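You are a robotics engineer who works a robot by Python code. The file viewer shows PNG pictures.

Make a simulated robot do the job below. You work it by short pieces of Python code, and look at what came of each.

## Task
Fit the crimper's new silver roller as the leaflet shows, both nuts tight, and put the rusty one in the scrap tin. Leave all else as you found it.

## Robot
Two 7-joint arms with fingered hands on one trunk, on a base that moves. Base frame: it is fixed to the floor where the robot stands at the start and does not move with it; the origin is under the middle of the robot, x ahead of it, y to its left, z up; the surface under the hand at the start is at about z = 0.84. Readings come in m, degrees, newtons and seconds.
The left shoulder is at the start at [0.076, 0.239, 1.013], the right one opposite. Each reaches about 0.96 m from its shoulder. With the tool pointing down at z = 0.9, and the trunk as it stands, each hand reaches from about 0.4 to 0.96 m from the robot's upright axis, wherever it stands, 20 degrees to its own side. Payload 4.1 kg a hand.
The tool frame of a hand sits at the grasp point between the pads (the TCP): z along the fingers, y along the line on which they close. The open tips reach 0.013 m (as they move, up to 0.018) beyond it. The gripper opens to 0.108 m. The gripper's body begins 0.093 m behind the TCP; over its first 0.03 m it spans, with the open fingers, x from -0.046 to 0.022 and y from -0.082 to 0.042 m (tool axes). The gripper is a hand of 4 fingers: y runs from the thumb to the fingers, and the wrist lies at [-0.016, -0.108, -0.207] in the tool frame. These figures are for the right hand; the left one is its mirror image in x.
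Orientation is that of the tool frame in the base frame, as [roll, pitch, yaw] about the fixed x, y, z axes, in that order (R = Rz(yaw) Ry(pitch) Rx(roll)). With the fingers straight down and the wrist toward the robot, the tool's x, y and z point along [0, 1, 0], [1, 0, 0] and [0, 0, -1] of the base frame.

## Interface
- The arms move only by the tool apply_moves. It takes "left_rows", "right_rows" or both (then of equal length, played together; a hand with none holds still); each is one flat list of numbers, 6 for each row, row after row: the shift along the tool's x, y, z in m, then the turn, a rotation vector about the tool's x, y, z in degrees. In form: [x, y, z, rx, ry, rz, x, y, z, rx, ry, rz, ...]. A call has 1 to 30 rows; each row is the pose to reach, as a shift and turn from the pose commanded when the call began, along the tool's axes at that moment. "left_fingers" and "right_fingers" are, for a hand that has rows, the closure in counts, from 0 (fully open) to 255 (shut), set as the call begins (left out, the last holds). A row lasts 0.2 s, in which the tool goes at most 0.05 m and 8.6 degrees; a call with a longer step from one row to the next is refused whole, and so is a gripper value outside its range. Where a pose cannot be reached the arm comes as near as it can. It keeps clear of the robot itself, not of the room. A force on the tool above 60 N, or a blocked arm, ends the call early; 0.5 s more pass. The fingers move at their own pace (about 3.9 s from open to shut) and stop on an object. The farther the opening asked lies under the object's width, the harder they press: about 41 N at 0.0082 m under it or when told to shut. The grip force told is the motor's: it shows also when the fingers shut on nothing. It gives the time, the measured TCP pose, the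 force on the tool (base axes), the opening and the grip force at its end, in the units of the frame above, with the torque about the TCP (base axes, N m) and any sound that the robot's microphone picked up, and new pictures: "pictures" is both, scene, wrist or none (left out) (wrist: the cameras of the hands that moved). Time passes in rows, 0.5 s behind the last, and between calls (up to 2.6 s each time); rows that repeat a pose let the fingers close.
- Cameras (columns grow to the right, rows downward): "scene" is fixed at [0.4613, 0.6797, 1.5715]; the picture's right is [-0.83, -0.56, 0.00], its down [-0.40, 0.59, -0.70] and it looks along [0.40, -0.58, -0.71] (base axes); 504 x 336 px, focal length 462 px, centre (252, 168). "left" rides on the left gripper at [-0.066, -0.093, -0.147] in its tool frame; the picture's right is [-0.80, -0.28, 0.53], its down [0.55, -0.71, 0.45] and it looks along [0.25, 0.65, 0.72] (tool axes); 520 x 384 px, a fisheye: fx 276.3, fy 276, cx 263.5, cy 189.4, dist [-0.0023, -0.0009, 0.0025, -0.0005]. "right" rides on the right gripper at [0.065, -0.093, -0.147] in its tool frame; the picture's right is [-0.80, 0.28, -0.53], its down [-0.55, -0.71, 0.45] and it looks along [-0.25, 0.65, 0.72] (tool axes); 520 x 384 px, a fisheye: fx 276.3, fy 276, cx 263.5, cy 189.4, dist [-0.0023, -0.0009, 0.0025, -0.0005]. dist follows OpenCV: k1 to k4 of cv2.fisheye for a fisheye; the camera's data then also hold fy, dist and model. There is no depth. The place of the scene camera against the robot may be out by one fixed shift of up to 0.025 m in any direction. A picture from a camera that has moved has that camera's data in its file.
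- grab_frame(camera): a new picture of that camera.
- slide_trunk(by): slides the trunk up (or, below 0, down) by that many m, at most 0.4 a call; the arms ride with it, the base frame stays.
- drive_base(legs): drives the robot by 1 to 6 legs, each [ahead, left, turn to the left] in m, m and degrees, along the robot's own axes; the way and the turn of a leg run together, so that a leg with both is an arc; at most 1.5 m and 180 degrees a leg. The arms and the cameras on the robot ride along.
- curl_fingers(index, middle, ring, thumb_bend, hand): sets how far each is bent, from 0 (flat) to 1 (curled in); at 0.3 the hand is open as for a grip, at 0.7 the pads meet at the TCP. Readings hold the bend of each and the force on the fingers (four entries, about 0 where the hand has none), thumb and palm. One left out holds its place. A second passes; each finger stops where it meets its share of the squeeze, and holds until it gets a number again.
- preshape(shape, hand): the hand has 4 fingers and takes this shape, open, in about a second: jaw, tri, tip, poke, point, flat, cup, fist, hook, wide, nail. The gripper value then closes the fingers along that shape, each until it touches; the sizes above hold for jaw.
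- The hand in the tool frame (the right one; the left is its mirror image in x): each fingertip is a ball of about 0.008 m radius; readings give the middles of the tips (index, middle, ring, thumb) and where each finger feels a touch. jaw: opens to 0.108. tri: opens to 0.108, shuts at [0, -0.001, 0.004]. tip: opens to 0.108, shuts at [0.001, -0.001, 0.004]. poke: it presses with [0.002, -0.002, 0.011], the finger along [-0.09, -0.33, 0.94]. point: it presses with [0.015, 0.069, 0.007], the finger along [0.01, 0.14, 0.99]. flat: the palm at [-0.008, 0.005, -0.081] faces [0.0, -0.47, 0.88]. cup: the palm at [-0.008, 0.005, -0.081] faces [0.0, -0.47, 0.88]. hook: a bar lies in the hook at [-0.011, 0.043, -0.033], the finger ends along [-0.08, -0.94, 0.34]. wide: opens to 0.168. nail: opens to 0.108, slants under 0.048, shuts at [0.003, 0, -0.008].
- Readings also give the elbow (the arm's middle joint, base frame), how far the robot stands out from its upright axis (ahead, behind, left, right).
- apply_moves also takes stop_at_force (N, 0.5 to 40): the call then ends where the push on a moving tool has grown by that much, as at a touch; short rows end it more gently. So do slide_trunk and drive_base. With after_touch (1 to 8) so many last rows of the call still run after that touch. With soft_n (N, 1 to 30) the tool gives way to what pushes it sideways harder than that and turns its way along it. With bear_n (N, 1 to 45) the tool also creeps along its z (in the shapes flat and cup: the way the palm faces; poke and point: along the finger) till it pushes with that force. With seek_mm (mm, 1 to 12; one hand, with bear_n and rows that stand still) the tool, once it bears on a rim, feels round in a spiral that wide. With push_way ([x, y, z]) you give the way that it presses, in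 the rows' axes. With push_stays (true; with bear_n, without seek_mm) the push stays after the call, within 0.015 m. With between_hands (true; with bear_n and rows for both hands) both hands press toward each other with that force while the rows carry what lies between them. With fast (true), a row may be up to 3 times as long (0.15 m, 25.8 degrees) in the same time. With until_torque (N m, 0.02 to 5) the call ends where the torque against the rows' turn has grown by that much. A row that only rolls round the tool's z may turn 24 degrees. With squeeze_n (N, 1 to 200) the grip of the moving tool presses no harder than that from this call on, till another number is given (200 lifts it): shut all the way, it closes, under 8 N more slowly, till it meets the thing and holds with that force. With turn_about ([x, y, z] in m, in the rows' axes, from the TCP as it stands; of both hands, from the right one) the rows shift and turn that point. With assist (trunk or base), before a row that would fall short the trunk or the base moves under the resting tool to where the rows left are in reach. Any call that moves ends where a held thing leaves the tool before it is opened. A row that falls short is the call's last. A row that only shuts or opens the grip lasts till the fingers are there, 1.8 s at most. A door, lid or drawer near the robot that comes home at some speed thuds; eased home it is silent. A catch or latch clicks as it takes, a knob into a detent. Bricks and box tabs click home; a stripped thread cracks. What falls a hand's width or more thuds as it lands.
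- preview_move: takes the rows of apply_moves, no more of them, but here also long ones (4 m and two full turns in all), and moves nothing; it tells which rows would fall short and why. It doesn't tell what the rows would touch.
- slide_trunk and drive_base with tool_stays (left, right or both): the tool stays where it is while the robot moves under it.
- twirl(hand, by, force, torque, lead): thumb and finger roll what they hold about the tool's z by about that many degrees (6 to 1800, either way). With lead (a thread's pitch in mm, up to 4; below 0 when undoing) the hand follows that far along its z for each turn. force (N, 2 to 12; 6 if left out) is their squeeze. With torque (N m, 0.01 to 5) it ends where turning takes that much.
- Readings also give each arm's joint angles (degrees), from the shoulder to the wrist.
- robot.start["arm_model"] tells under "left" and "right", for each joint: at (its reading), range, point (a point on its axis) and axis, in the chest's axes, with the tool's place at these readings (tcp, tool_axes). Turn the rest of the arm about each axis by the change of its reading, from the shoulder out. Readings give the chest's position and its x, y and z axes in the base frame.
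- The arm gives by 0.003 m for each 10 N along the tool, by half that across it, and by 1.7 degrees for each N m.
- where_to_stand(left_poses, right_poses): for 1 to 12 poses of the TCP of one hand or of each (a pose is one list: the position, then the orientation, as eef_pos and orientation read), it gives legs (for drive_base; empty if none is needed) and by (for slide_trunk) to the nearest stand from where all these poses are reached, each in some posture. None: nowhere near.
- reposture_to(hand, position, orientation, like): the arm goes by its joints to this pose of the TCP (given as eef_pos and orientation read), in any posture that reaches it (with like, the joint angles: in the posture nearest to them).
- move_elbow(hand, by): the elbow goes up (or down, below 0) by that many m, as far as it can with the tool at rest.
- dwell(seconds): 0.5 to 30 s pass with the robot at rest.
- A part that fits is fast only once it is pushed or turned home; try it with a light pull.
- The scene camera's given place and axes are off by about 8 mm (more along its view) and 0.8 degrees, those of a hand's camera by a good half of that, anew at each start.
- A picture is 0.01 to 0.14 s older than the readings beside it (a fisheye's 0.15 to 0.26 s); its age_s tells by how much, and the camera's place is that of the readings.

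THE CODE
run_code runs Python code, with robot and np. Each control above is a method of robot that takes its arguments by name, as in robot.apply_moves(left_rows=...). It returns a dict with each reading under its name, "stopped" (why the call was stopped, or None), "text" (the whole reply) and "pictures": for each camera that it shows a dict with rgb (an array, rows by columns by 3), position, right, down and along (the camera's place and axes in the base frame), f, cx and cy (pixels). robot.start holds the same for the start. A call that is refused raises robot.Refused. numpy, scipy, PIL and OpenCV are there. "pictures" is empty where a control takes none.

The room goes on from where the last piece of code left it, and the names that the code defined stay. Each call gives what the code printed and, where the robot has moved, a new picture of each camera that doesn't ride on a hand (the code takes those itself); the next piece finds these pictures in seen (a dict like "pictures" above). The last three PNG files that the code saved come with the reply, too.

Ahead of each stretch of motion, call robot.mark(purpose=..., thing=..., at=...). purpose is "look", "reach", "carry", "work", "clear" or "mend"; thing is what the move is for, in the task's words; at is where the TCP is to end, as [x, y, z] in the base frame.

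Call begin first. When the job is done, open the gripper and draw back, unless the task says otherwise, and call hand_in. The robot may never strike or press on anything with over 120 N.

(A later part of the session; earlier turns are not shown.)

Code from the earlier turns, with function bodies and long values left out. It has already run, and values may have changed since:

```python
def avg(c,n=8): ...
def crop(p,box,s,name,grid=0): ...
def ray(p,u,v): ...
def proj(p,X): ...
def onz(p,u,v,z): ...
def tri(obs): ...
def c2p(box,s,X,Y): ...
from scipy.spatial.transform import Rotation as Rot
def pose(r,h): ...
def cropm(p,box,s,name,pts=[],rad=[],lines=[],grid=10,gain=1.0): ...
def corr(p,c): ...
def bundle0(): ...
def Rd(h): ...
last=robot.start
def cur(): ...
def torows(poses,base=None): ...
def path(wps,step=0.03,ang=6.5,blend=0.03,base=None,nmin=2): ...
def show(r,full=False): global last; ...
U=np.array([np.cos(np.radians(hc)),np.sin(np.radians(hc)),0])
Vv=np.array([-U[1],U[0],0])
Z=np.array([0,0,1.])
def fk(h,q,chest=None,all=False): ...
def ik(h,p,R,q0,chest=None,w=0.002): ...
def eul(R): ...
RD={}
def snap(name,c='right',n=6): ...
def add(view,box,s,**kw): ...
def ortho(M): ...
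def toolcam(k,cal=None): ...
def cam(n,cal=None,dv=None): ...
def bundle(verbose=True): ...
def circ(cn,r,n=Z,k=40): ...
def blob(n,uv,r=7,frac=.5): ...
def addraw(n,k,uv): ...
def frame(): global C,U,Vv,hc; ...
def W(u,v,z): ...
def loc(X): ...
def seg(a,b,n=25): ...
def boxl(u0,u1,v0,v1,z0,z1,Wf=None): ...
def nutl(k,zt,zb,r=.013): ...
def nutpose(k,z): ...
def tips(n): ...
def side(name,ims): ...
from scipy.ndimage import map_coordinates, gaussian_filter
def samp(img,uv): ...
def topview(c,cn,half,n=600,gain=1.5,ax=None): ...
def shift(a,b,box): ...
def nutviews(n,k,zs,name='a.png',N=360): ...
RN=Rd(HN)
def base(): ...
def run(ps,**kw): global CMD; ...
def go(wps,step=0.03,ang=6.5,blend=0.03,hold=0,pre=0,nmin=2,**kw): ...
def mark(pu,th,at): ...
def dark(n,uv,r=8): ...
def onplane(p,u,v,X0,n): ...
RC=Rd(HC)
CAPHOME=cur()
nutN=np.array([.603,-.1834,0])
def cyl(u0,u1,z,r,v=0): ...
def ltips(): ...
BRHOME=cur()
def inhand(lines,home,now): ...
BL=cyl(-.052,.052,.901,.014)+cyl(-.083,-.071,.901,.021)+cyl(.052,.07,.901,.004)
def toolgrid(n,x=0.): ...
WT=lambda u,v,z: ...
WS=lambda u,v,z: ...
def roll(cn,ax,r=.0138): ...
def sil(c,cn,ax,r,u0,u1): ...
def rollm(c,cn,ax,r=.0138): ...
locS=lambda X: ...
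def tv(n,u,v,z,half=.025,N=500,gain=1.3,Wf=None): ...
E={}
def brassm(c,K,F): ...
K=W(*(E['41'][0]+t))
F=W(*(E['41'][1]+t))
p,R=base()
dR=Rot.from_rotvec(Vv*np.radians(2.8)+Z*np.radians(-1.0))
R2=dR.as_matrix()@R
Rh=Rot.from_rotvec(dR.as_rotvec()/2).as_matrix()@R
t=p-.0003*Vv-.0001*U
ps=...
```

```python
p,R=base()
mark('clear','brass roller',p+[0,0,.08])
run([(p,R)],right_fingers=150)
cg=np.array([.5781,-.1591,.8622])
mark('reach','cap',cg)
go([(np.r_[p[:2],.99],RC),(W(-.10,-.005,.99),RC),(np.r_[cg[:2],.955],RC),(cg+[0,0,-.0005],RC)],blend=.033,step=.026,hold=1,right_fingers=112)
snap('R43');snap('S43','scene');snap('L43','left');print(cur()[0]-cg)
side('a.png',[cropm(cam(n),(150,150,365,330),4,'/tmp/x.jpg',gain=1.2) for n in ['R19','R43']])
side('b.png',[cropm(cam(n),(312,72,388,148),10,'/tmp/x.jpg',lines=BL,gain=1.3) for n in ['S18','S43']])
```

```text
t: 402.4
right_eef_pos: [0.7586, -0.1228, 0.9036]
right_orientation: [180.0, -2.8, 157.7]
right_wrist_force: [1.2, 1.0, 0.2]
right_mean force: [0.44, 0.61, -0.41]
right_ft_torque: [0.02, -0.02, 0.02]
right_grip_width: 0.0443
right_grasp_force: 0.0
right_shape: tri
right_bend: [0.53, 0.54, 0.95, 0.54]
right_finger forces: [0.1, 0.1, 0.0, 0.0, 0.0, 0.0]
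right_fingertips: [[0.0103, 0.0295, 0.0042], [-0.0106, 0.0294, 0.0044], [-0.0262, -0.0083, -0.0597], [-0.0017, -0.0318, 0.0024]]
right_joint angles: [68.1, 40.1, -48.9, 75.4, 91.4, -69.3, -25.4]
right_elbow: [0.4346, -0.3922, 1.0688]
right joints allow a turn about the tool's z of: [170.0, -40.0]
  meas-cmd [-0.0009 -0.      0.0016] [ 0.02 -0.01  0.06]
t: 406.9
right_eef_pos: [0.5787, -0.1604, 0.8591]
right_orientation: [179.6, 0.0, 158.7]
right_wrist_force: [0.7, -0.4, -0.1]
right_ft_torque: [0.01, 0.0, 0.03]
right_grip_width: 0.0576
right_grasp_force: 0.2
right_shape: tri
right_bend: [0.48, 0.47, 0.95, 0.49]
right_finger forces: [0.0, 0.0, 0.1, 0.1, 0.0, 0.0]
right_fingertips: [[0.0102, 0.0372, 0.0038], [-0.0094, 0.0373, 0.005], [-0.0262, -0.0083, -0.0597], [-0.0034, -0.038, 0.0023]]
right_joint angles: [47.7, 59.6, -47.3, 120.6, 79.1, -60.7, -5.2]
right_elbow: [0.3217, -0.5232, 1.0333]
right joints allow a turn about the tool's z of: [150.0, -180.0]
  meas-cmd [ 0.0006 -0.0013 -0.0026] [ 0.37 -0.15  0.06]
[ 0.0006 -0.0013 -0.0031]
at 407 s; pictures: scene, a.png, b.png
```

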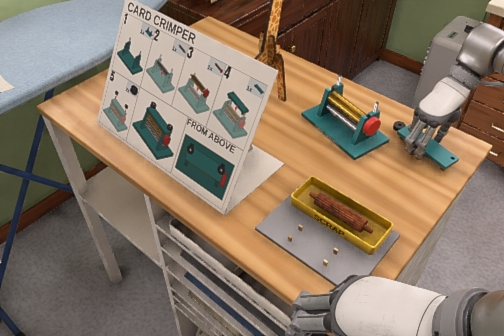

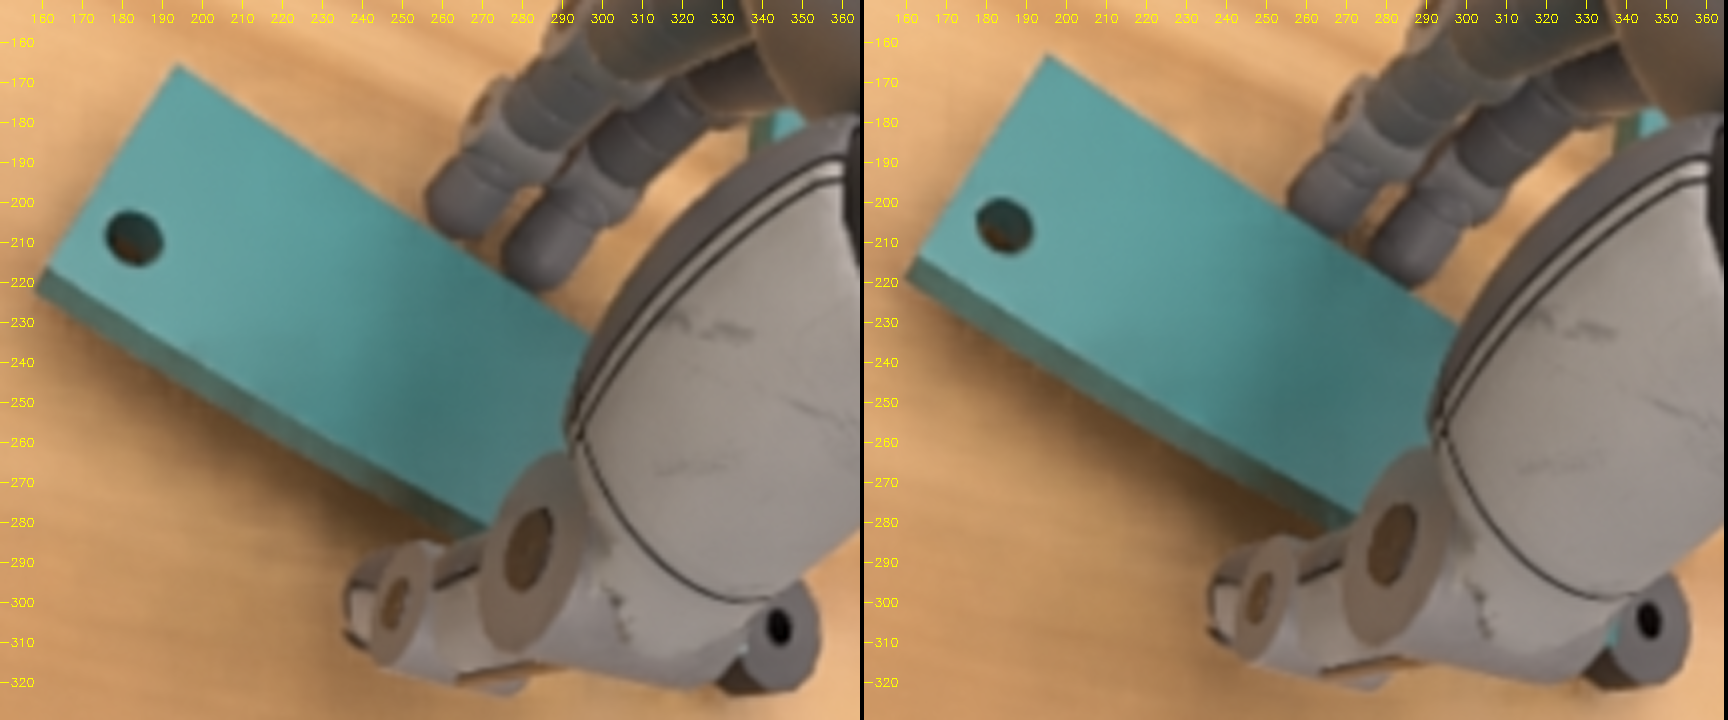

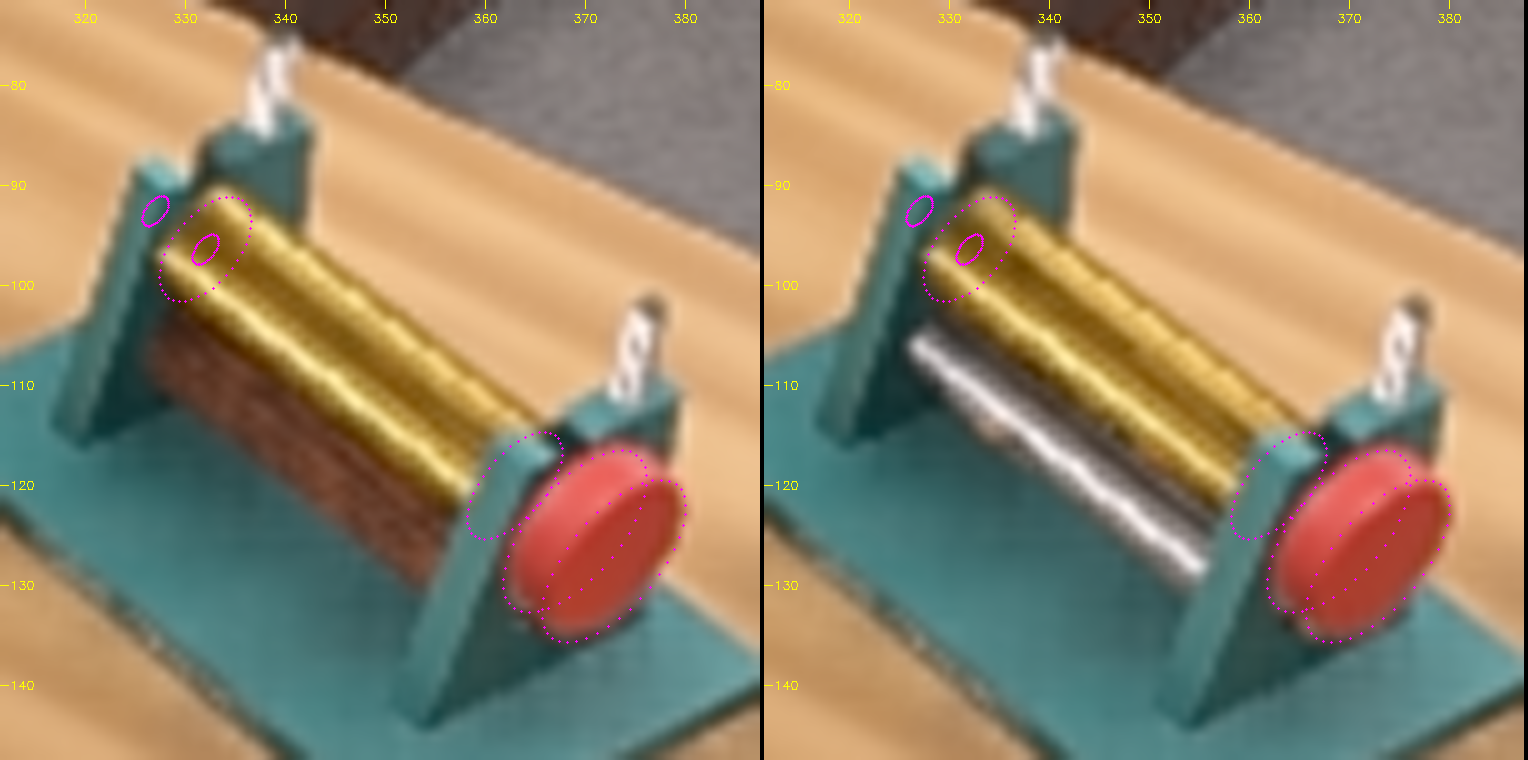

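```python
CMD=None
run([(cg,RC)],right_fingers=122)
print(cur()[0]-cg)
if np.abs(cur()[0]-cg).max()<.0015:
    run([(cg,RC)]*4,right_fingers=255,squeeze_n=14)
    snap('R44')
    side('a.png',[cropm(cam(n),(150,150,365,330),4,'/tmp/x.jpg',gain=1.2) for n in ['R18','R44']])
```

```text
t: 407.6
right_eef_pos: [0.5789, -0.1577, 0.8625]
right_orientation: [-179.5, 0.2, 158.7]
right_wrist_force: [0.2, -0.2, 0.2]
right_ft_torque: [0.0, -0.03, 0.03]
right_grip_width: 0.0568
right_grasp_force: 0.0
right_shape: tri
right_bend: [0.49, 0.49, 0.95, 0.5]
right_finger forces: [0.0, 0.1, 0.0, 0.0, 0.0, 0.0]
right_fingertips: [[0.0097, 0.0355, 0.0042], [-0.01, 0.0359, 0.0047], [-0.0262, -0.0083, -0.0597], [-0.0043, -0.0368, 0.0024]]
right_joint angles: [48.5, 59.3, -47.7, 120.7, 78.8, -61.7, -4.3]
right_elbow: [0.3245, -0.5203, 1.0372]
right joints allow a turn about the tool's z of: [150.0, -180.0]
  meas-cmd [0.0008 0.0014 0.0003] [-0.54 -0.    0.06]
[0.0008 0.0014 0.0003]
t: 409.7
right_eef_pos: [0.5789, -0.1577, 0.8623]
right_orientation: [-179.6, 0.1, 158.7]
right_wrist_force: [0.2, 0.8, -0.1]
right_mean force: [0.21, 0.07, 0.02]
right_ft_torque: [0.0, 0.04, -0.03]
right_grip_width: 0.0396
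right_grasp_force: 14.4
right_shape: tri
right_bend: [0.56, 0.56, 1.0, 0.55]
right_finger forces: [6.8, 6.7, 0.0, 0.0, 13.2, 0.1]
right_fingertips: [[0.0099, 0.0266, 0.0038], [-0.0095, 0.0269, 0.0039], [-0.027, -0.006, -0.0702], [-0.0016, -0.0293, 0.0024]]
right_touch: [[0.0097, 0.0215, 0.004], [-0.0108, 0.0221, 0.004], -, [-0.0016, -0.0236, 0.0032]]
right_joint angles: [48.4, 59.3, -47.6, 120.7, 78.8, -61.6, -4.3]
right_elbow: [0.3259, -0.5197, 1.0357]
right joints allow a turn about the tool's z of: [150.0, -180.0]
  meas-cmd [0.0008 0.0014 0.0001] [-0.41  0.05  0.06]
at 410 s; pictures: scene, a.png
```

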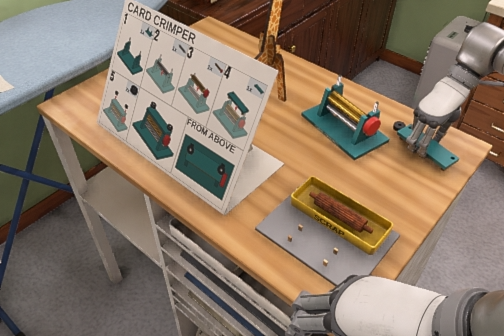

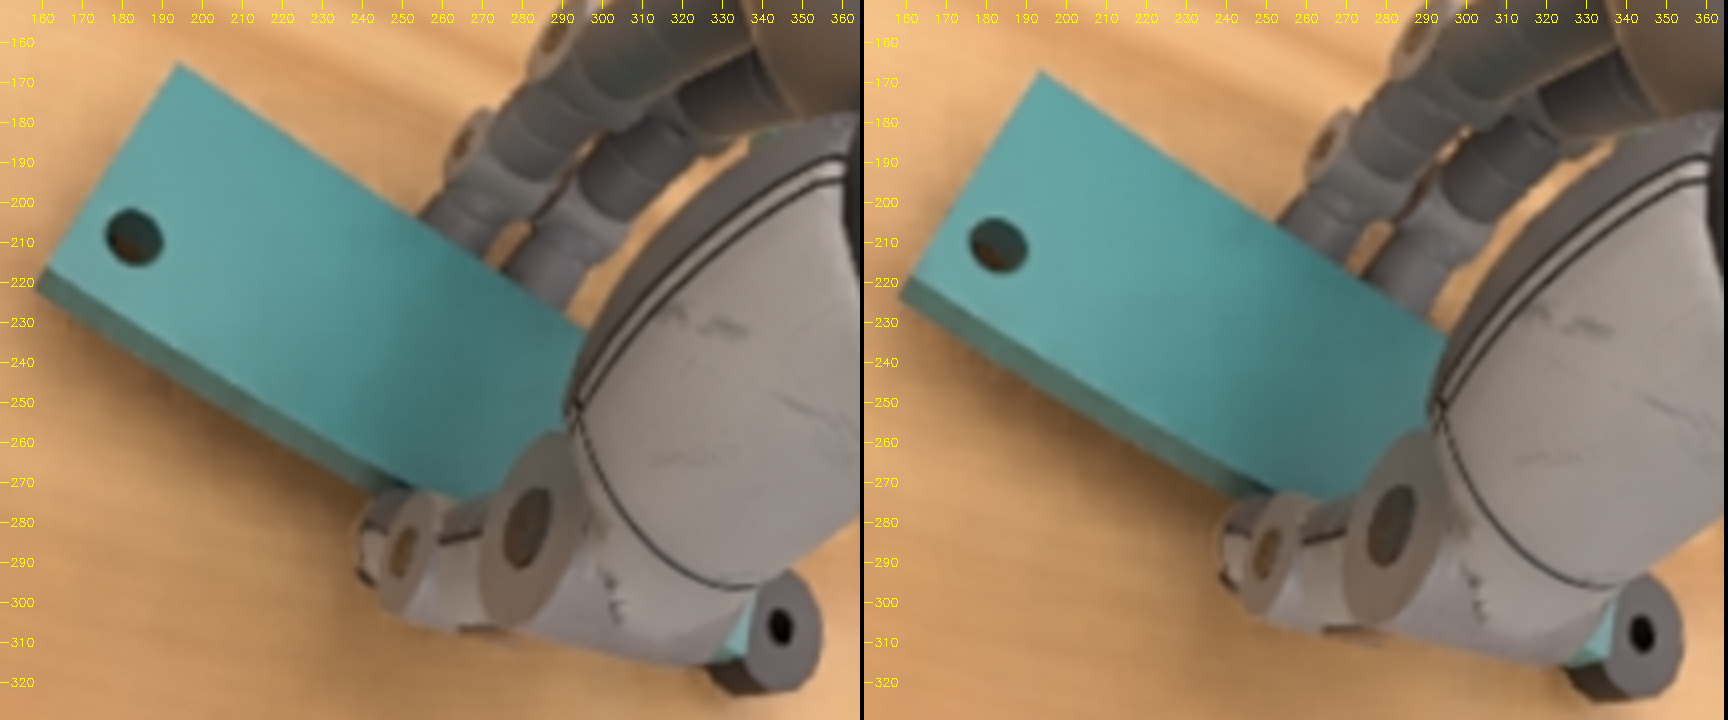

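```python
mark('carry','cap',CAPHOME[0])
p,R=base()
go([(p+[0,0,.025],R),(np.r_[p[:2],.99],RC),(W(-.05,-.0098,.998),RC),(W(-.0011,-.0098,.995),RC),(W(-.0011,-.0098,.962),RC)],blend=.035,step=.025,hold=2)
snap('R45');snap('S45','scene'); print(loc(cur()[0])); z=cur()[0][2]
CL=boxl(-.068,.068,-.033,.011,.932,.924)+[circ(W(u,-.0213,.932),.0045,Z,16) for u in (-.06,.06)]
side('a.png',[cropm(cam(n),(135,150,345,335),4,'/tmp/x.jpg',lines=inhand(CL,CAPHOME,pose(RD[n],'right')),gain=1.2) for n in ['R17','R45']])
side('b.png',[cropm(cam(n),(318,55,393,130),10,'/tmp/x.jpg',lines=inhand(CL,CAPHOME,pose(RD[n],'right')),gain=1.2) for n in ['S17','S45']])
side('c.png',[tv('R45',-.06,-.02,z+.0026),tv('R45',-.06,-.02,.924),tv('R45',.06,-.02,.924)])
```

```text
t: 413.8
right_eef_pos: [0.7619, -0.1376, 0.9623]
right_orientation: [-179.5, 0.1, 158.7]
right_wrist_force: [0.2, -0.2, -2.2]
right_mean force: [-0.11, -0.1, -1.62]
right_ft_torque: [0.0, -0.02, -0.02]
right_grip_width: 0.0392
right_grasp_force: 14.1
right_shape: tri
right_bend: [0.56, 0.56, 1.0, 0.55]
right_finger forces: [6.5, 7.0, 0.0, 0.0, 13.3, 0.0]
right_fingertips: [[0.0099, 0.0266, 0.0038], [-0.0086, 0.0274, 0.0048], [-0.0283, -0.0051, -0.0716], [-0.0016, -0.0293, 0.0024]]
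right_touch: [[0.0105, 0.022, 0.0038], [-0.0094, 0.022, 0.0048], -, [-0.0018, -0.0234, 0.0035]]
right_joint angles: [72.0, 42.9, -47.6, 77.3, 92.5, -72.8, -24.9]
right_elbow: [0.4374, -0.4002, 1.1044]
right joints allow a turn about the tool's z of: [180.0, -40.0]
  meas-cmd [-0.0005 -0.0022  0.0003] [-0.5   0.09  0.06]
[-0.0007 -0.012   0.9623]
at 414 s; pictures: scene, a.png, b.png, c.png
```

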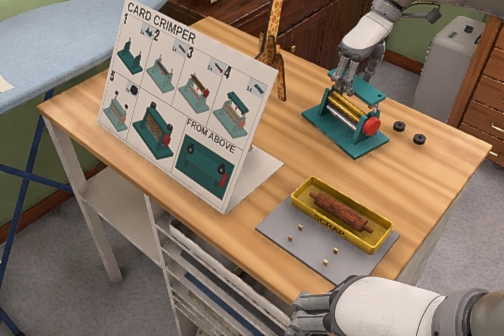

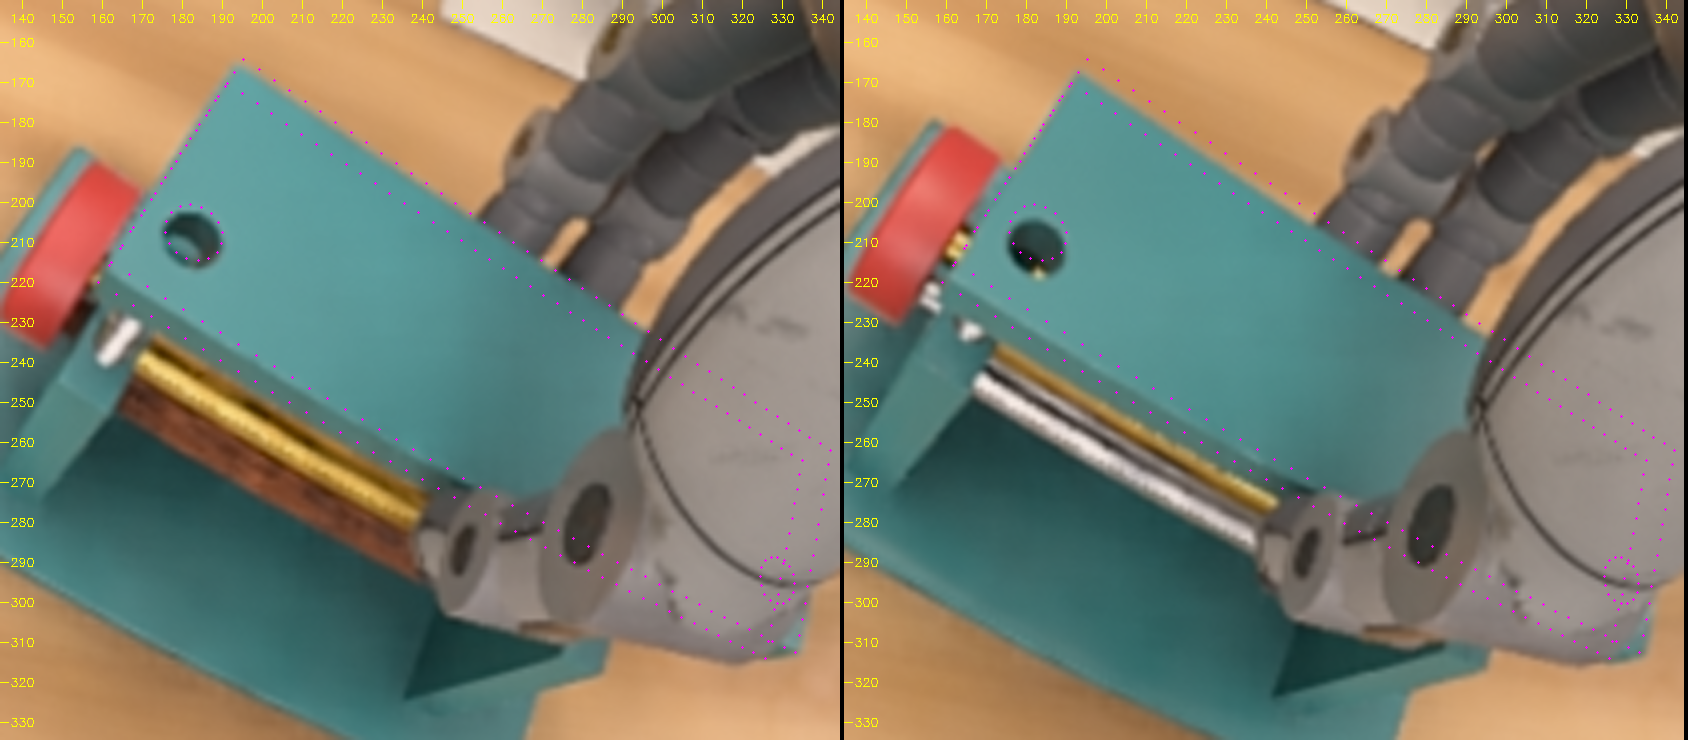

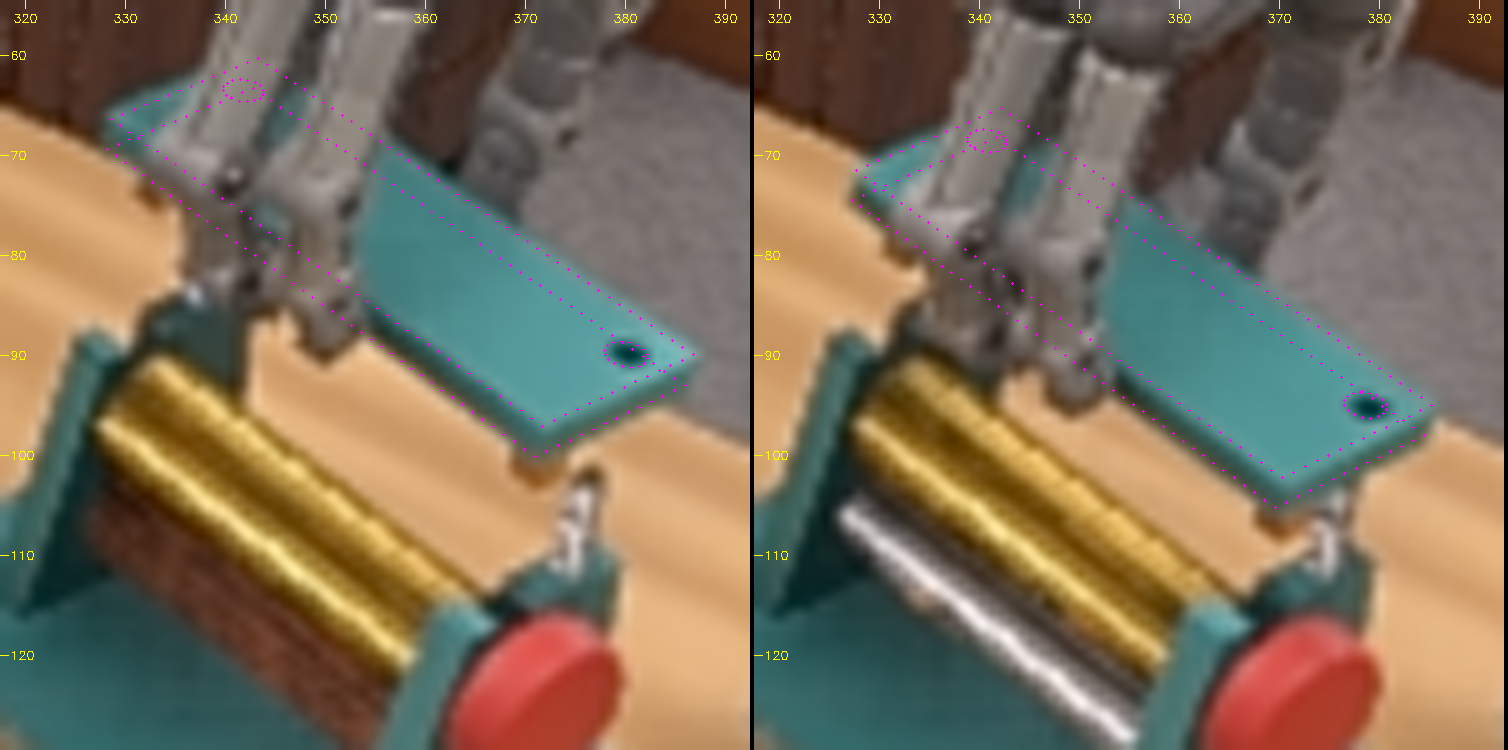

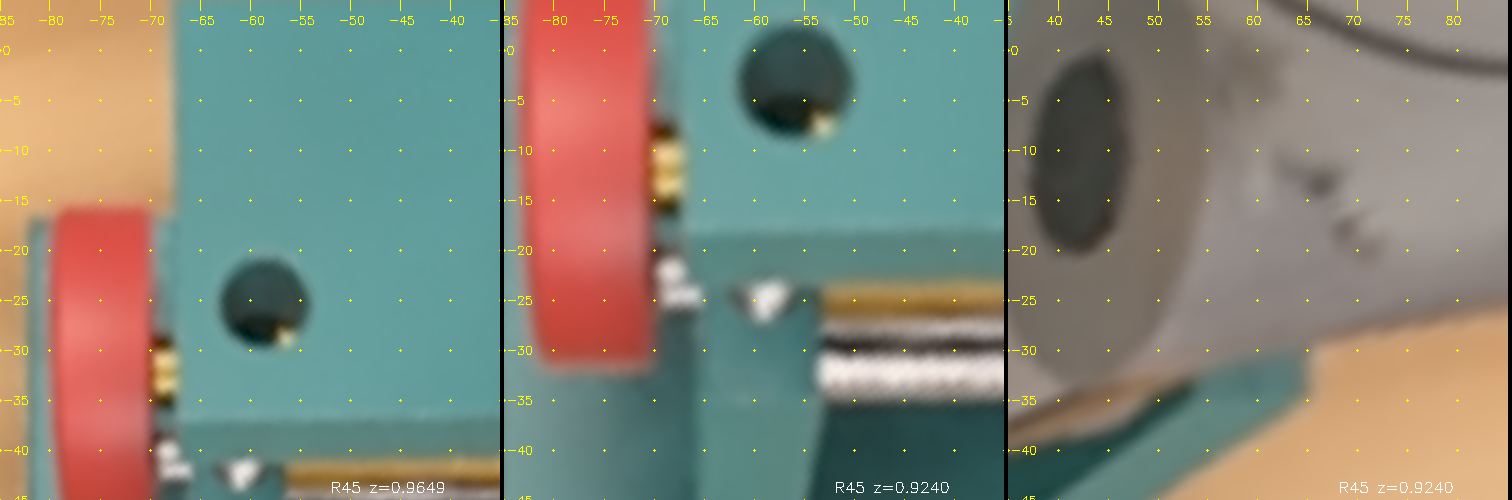

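```python
def edge_line(n,pts,dirv,w=.003):
    c=cam(n); out=[]
    s=np.linspace(-w,w,61)
    for X in pts:
        pr=samp(c['rgb'],proj(c,X+s[:,None]*dirv)); f=gaussian_filter(pr[:,0]-pr[:,1],2); g=np.abs(np.gradient(f)); g=np.clip(g-.4*g.max(),0,None); out.append((g*s).sum()/g.sum())
    return np.array(out)
us=np.linspace(-.064,-.022,15)
for n in ['R16','R17','R45']:
    P_=inhand([[W(u,.0105,.932) for u in us]],CAPHOME,pose(RD[n],'right'))[0]
    o_=edge_line(n,P_,Vv); k=np.polyfit(us,o_,1); print(n,np.degrees(k[0]),np.polyval(k,[-.06,0,.06]))
side('a.png',[cropm(cam(n),(320,290,345,320),18,'/tmp/x.jpg',gain=1.2,grid=5) for n in ['R16','R17','R45']])
```

```text
R16 0.18271978300210376 [0.0002 0.0004 0.0006]
R17 0.7345416330873804 [-0.0007  0.0001  0.0008]
R45 0.4681764764157173 [-0.0021 -0.0016 -0.0011]
at 414 s; pictures: a.png
```

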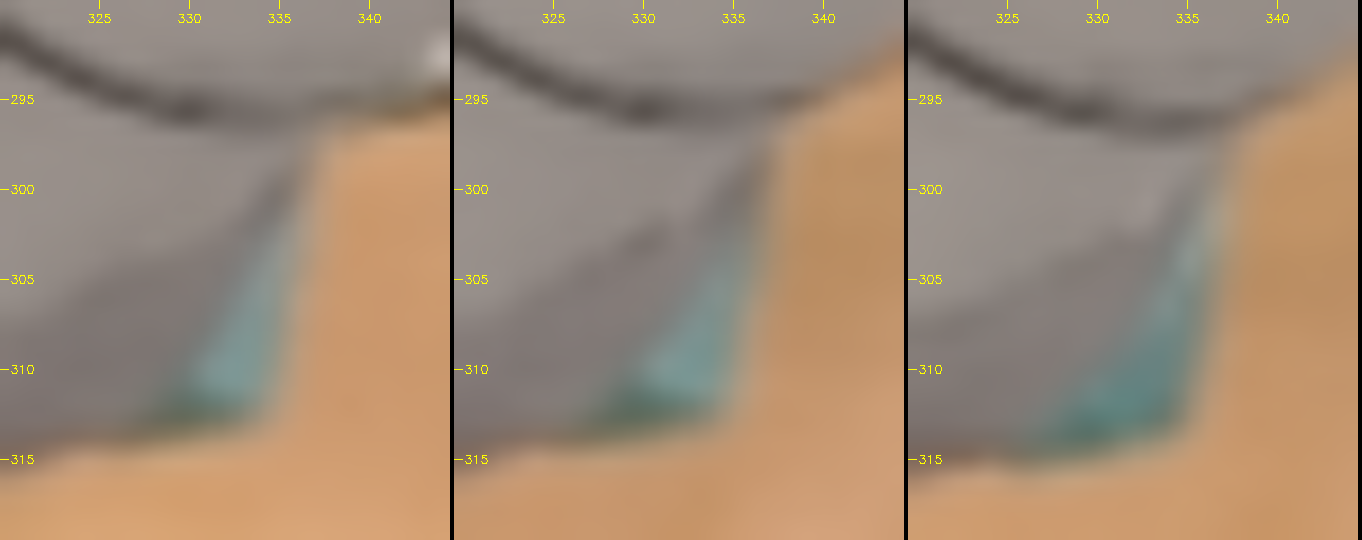

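```python
p,R=base()
R2=Rot.from_rotvec(Z*np.radians(-.35)).as_matrix()@R
t=p-.0006*U+.0021*Vv+[0,0,-.0055]
run([(t+[0,0,.003],R2),(t,R2),(t,R2)])
snap('R46');print(loc(cur()[0])); z=cur()[0][2]
side('c.png',[tv('R46',-.06,-.02,z+.0026),tv('R46',-.06,-.02,.924),tv('R45',-.06,-.02,.924)])
def cheekpos(n):
    # cheek foot and base edge, for the view's own offset
    a=edge_line(n,[W(u,-.0545,.8494) for u in np.linspace(-.07,.0,12)],Vv,.004).mean()
    b=edge_line(n,[W(-.0945,v,.8494) for v in np.linspace(-.045,-.01,10)],U,.004).mean()
    return np.array([b,a])
for n in ['R16','R17','R28','R35','R36','R41','R45','R46']: print(n,cheekpos(n),loc(pose(RD[n],'right')[0])[:2]-cheekpos(n))
```

```text
t: 414.9
right_eef_pos: [0.7631, -0.1334, 0.9565]
right_orientation: [-179.5, 0.1, 158.3]
right_wrist_force: [-0.5, 0.0, -2.4]
right_ft_torque: [0.0, 0.04, 0.03]
right_grip_width: 0.0392
right_grasp_force: 13.8
right_shape: tri
right_bend: [0.56, 0.56, 1.0, 0.55]
right_finger forces: [6.5, 6.9, 0.0, 0.0, 13.4, 0.0]
right_fingertips: [[0.0099, 0.0266, 0.0038], [-0.0086, 0.0274, 0.0048], [-0.0283, -0.0051, -0.0716], [-0.0016, -0.0293, 0.0024]]
right_touch: [[0.0099, 0.0204, 0.0031], [-0.0091, 0.0214, 0.0046], -, [-0.002, -0.0231, 0.0038]]
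right_joint angles: [71.7, 42.5, -47.9, 77.3, 91.8, -72.3, -24.2]
right_elbow: [0.4347, -0.398, 1.0979]
right joints allow a turn about the tool's z of: [180.0, -40.0]
  meas-cmd [ 0.0005 -0.0002  0.    ] [-0.5   0.09  0.01]
[-0.0012 -0.0077  0.9565]
R16 [ 0.0006 -0.0014] [-0.0016 -0.0089]
R17 [ 0.0002 -0.0019] [-0.0018 -0.0099]
R28 [-0.0009 -0.002 ] [-0.0038  0.0023]
R35 [ 0.0007 -0.0027] [-0.004  -0.0005]
R36 [ 0.    -0.002] [-0.0014  0.0027]
R41 [-0.     -0.0022] [-0.0077  0.0032]
R45 [ 0.0008 -0.0026] [-0.0015 -0.0094]
R46 [ 0.0009 -0.0016] [-0.0021 -0.0061]
at 415 s; pictures: scene, c.png
```

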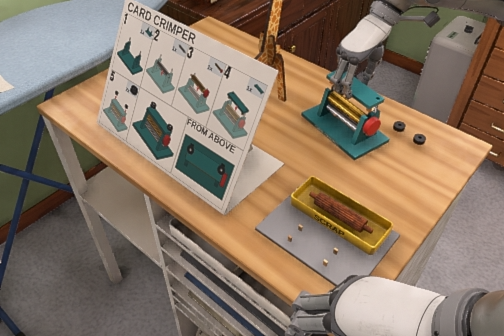

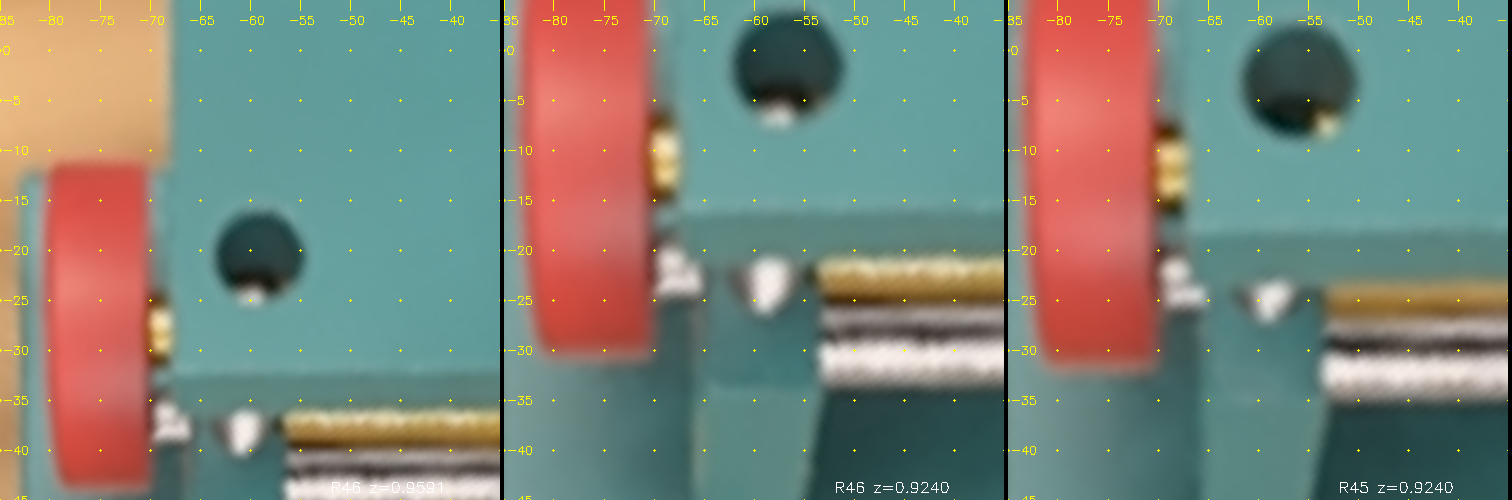

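```python
p,R=base(); t=p-.0007*Vv
run([(np.r_[t[:2],z],R) for z in [.955,.953,.951,.949,.946,.943,.940,.937,.934,.931,.929,.9285,.9285]],stop_at_force=7)
snap('R47');snap('S47','scene');snap('L47','left');print(loc(cur()[0]))
side('a.png',[cropm(cam(n),(135,150,355,335),4,'/tmp/x.jpg',lines=CL,gain=1.2) for n in ['R16','R47']])
side('b.png',[cropm(cam(n),(318,65,393,140),10,'/tmp/x.jpg',lines=CL,gain=1.2) for n in ['S14','S47']])
```

```text
t: 418.0
right_eef_pos: [0.7618, -0.1326, 0.9302]
right_orientation: [-179.6, 0.1, 158.3]
right_wrist_force: [1.0, -0.3, 1.2]
right_ft_torque: [0.1, -0.02, -0.03]
right_grip_width: 0.0393
right_grasp_force: 14.1
right_shape: tri
right_bend: [0.56, 0.56, 1.0, 0.55]
right_finger forces: [6.8, 6.8, 0.0, 0.0, 13.4, 0.1]
right_fingertips: [[0.0099, 0.0251, 0.0034], [-0.0086, 0.0274, 0.0048], [-0.0283, -0.0051, -0.0716], [-0.0016, -0.0293, 0.0024]]
right_touch: [[0.0103, 0.0216, 0.0045], [-0.009, 0.021, 0.0041], -, [-0.0019, -0.023, 0.0031]]
right_joint angles: [69.4, 41.9, -48.2, 77.4, 90.5, -70.5, -25.1]
right_elbow: [0.4342, -0.3991, 1.0832]
right joints allow a turn about the tool's z of: [180.0, -40.0]
  meas-cmd [-0.0005  0.0013  0.0017] [-0.41  0.06  0.01]
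[-0.0027 -0.0074  0.9302]
at 418 s; pictures: scene, a.png, b.png
```

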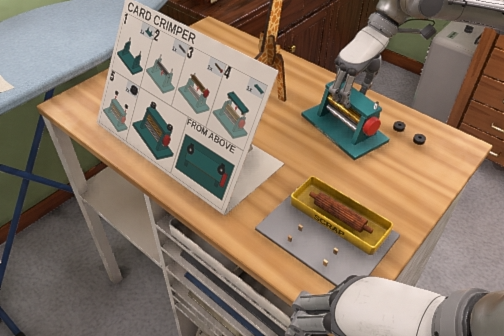

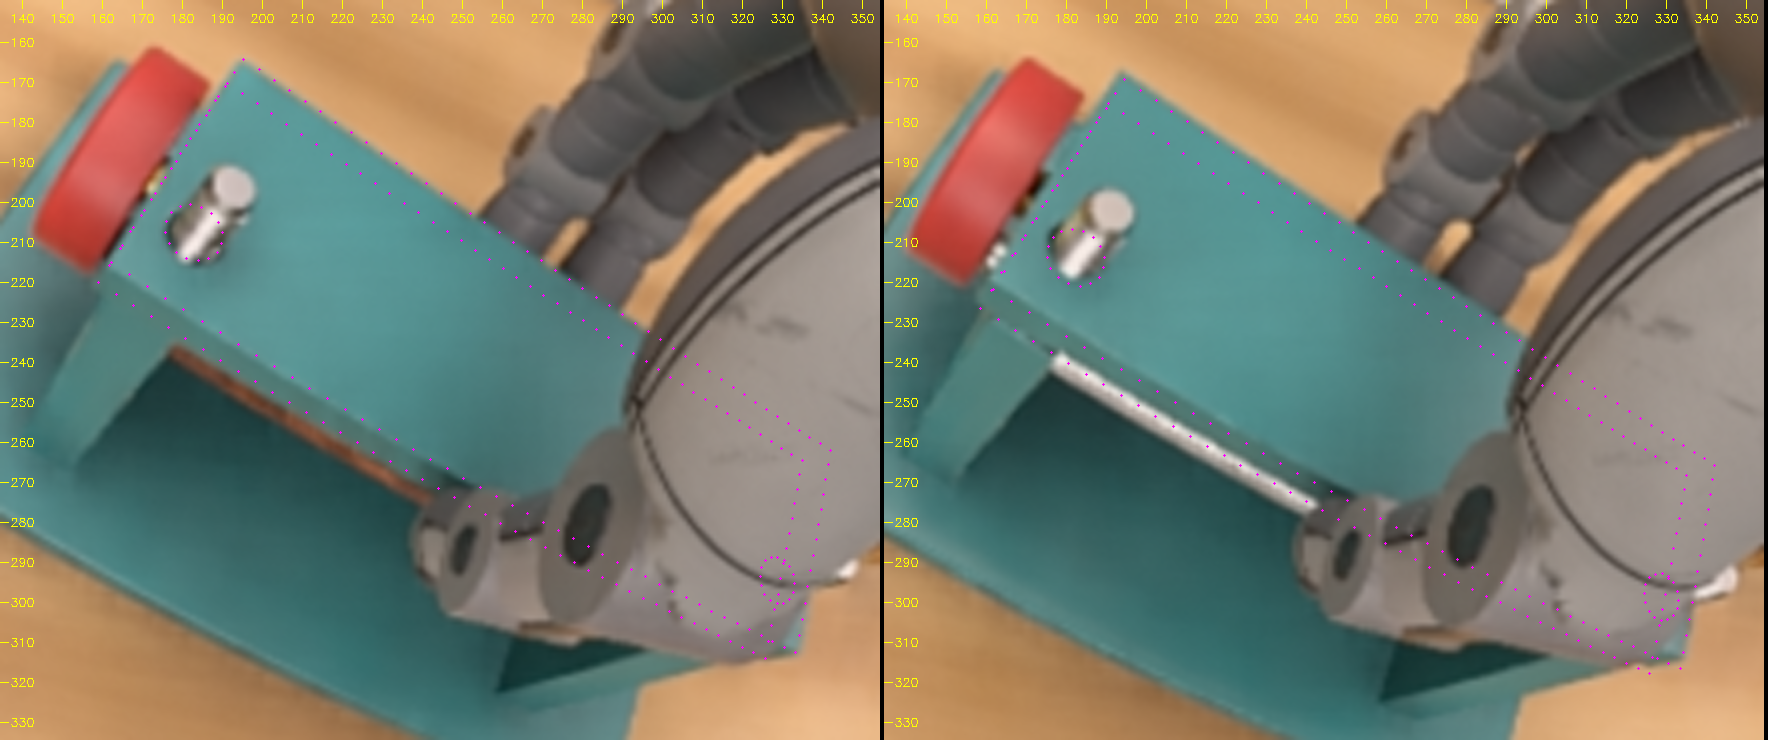

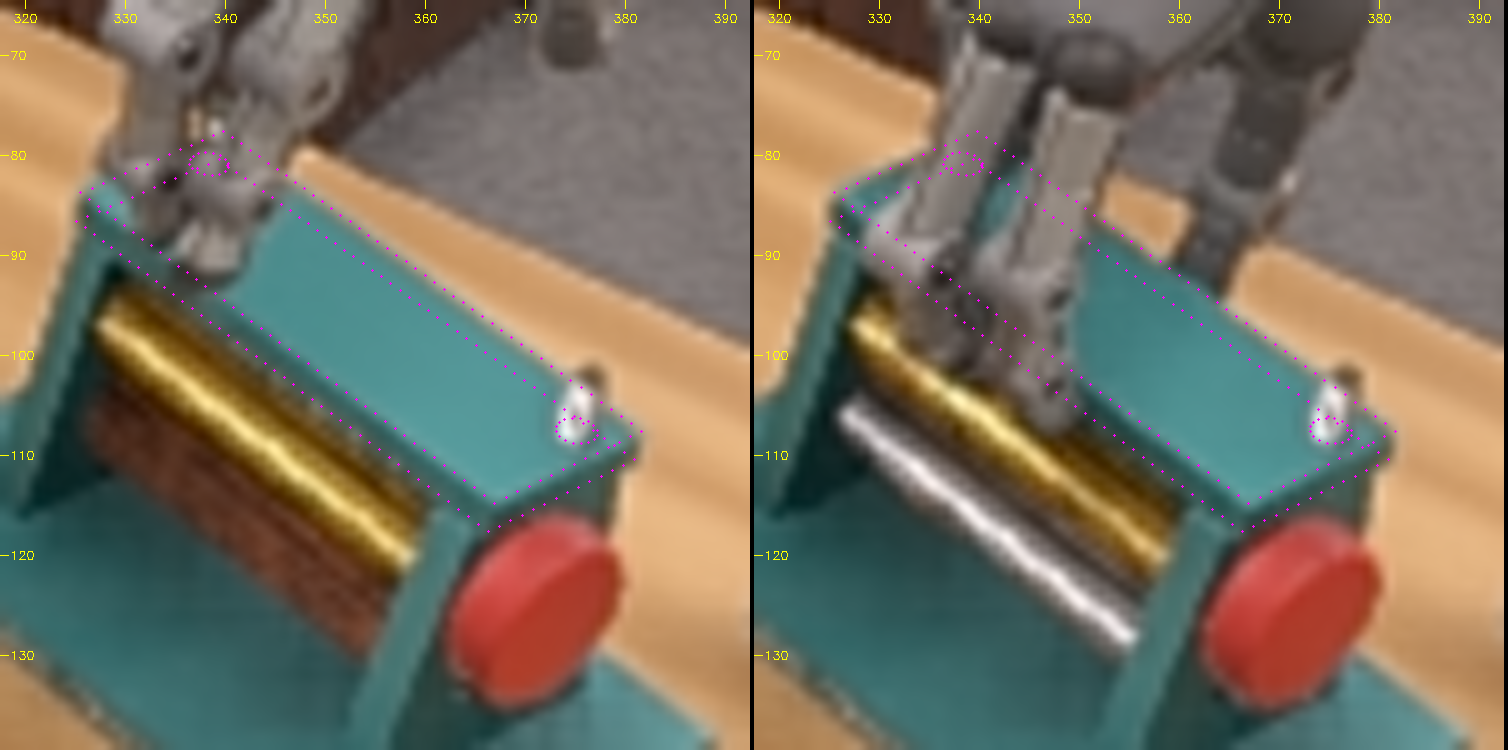

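```python
p,R=base()
mark('clear','cap',p+[0,0,.06])
run([(p,R)],right_fingers=105)
nF=np.array([.6586,-.1987,0])
mark('reach','far nut',nF+[0,0,.8545])
go([(np.r_[p[:2],.99],RC),(nF+[.0,0,.99],RN),(nF+[0,0,.975],RN)],blend=.025,step=.026)
show(robot.preshape(shape='tip',hand='right'))
snap('R48');snap('S48','scene')
c=cam('R48')
for k,X in [('nutF',nF),('nutN',nutN)]:
    uv=dark('R48',proj(c,X+[0,0,.854]),6); uv=dark('R48',uv,6); print(k,uv,onz(c,*uv,.854))
cropm(c,(120,150,330,330),6,'a.png',[nF+[0,0,.854],nutN+[0,0,.854]],gain=1.2)
side('b.png',[cropm(cam(n),(318,65,393,140),10,'/tmp/x.jpg',lines=CL,gain=1.2) for n in ['S8','S48']])
```

```text
t: 419.4
right_eef_pos: [0.7603, -0.1336, 0.9301]
right_orientation: [-179.5, 0.1, 158.3]
right_wrist_force: [0.4, 0.0, 0.6]
right_mean force: [-0.22, 0.08, 0.71]
right_ft_torque: [0.02, 0.02, 0.01]
right_grip_width: 0.0621
right_grasp_force: 0.0
right_shape: tri
right_bend: [0.47, 0.47, 0.96, 0.47]
right_finger forces: [0.1, 0.0, 0.1, 0.0, 0.0, 0.0]
right_fingertips: [[0.0098, 0.0395, 0.0035], [-0.0091, 0.0389, 0.0038], [-0.0266, -0.0077, -0.0612], [-0.0044, -0.0404, 0.0027]]
right_joint angles: [69.4, 41.8, -48.3, 77.4, 90.5, -70.5, -25.1]
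right_elbow: [0.4342, -0.3991, 1.0832]
right joints allow a turn about the tool's z of: [180.0, -40.0]
  meas-cmd [-0.002   0.0003  0.0016] [-0.5   0.09  0.01]
t: 421.8
right_eef_pos: [0.6589, -0.1996, 0.9751]
right_orientation: [-179.7, 0.2, 150.3]
right_wrist_force: [-0.2, -0.9, -0.6]
right_ft_torque: [0.02, 0.0, -0.01]
right_grip_width: 0.0637
right_grasp_force: 0.0
right_shape: tri
right_bend: [0.47, 0.47, 0.95, 0.46]
right_finger forces: [0.0, 0.0, 0.1, 0.1, 0.0, 0.0]
right_fingertips: [[0.0098, 0.0395, 0.0035], [-0.0091, 0.0389, 0.0038], [-0.0268, -0.0077, -0.0598], [-0.0044, -0.0404, 0.0027]]
right_joint angles: [61.3, 61.2, -43.6, 107.6, 89.7, -68.6, -4.5]
right_elbow: [0.3559, -0.5104, 1.1026]
right joints allow a turn about the tool's z of: [170.0, -160.0]
  meas-cmd [ 0.0003 -0.0009  0.0001] [-0.36 -0.02  0.3 ]
t: 422.7
right_eef_pos: [0.6588, -0.1996, 0.9754]
right_orientation: [-179.7, 0.2, 150.3]
right_wrist_force: [0.4, -0.2, 0.4]
right_ft_torque: [-0.01, 0.02, -0.01]
right_grip_width: 0.1051
right_grasp_force: 0.0
right_shape: tip
right_bend: [0.3, 0.9, 0.95, 0.32]
right_finger forces: [0.0, 0.0, 0.0, 0.0, 0.1, 0.1]
right_fingertips: [[-0.0002, 0.0618, 0.003], [-0.0094, -0.0039, -0.0462], [-0.0268, -0.0077, -0.0598], [-0.0064, -0.0602, 0.0023]]
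right_joint angles: [61.3, 61.2, -43.7, 107.6, 89.8, -68.7, -4.5]
right_elbow: [0.3567, -0.5102, 1.1049]
nutF (np.float64(200.99863776788132), np.float64(277.1624489049737)) [ 0.6591 -0.1997  0.854 ]
nutN (np.float64(147.90194390633388), np.float64(260.4154757760839)) [ 0.604  -0.1839  0.854 ]
at 423 s; pictures: scene, a.png, b.png
```

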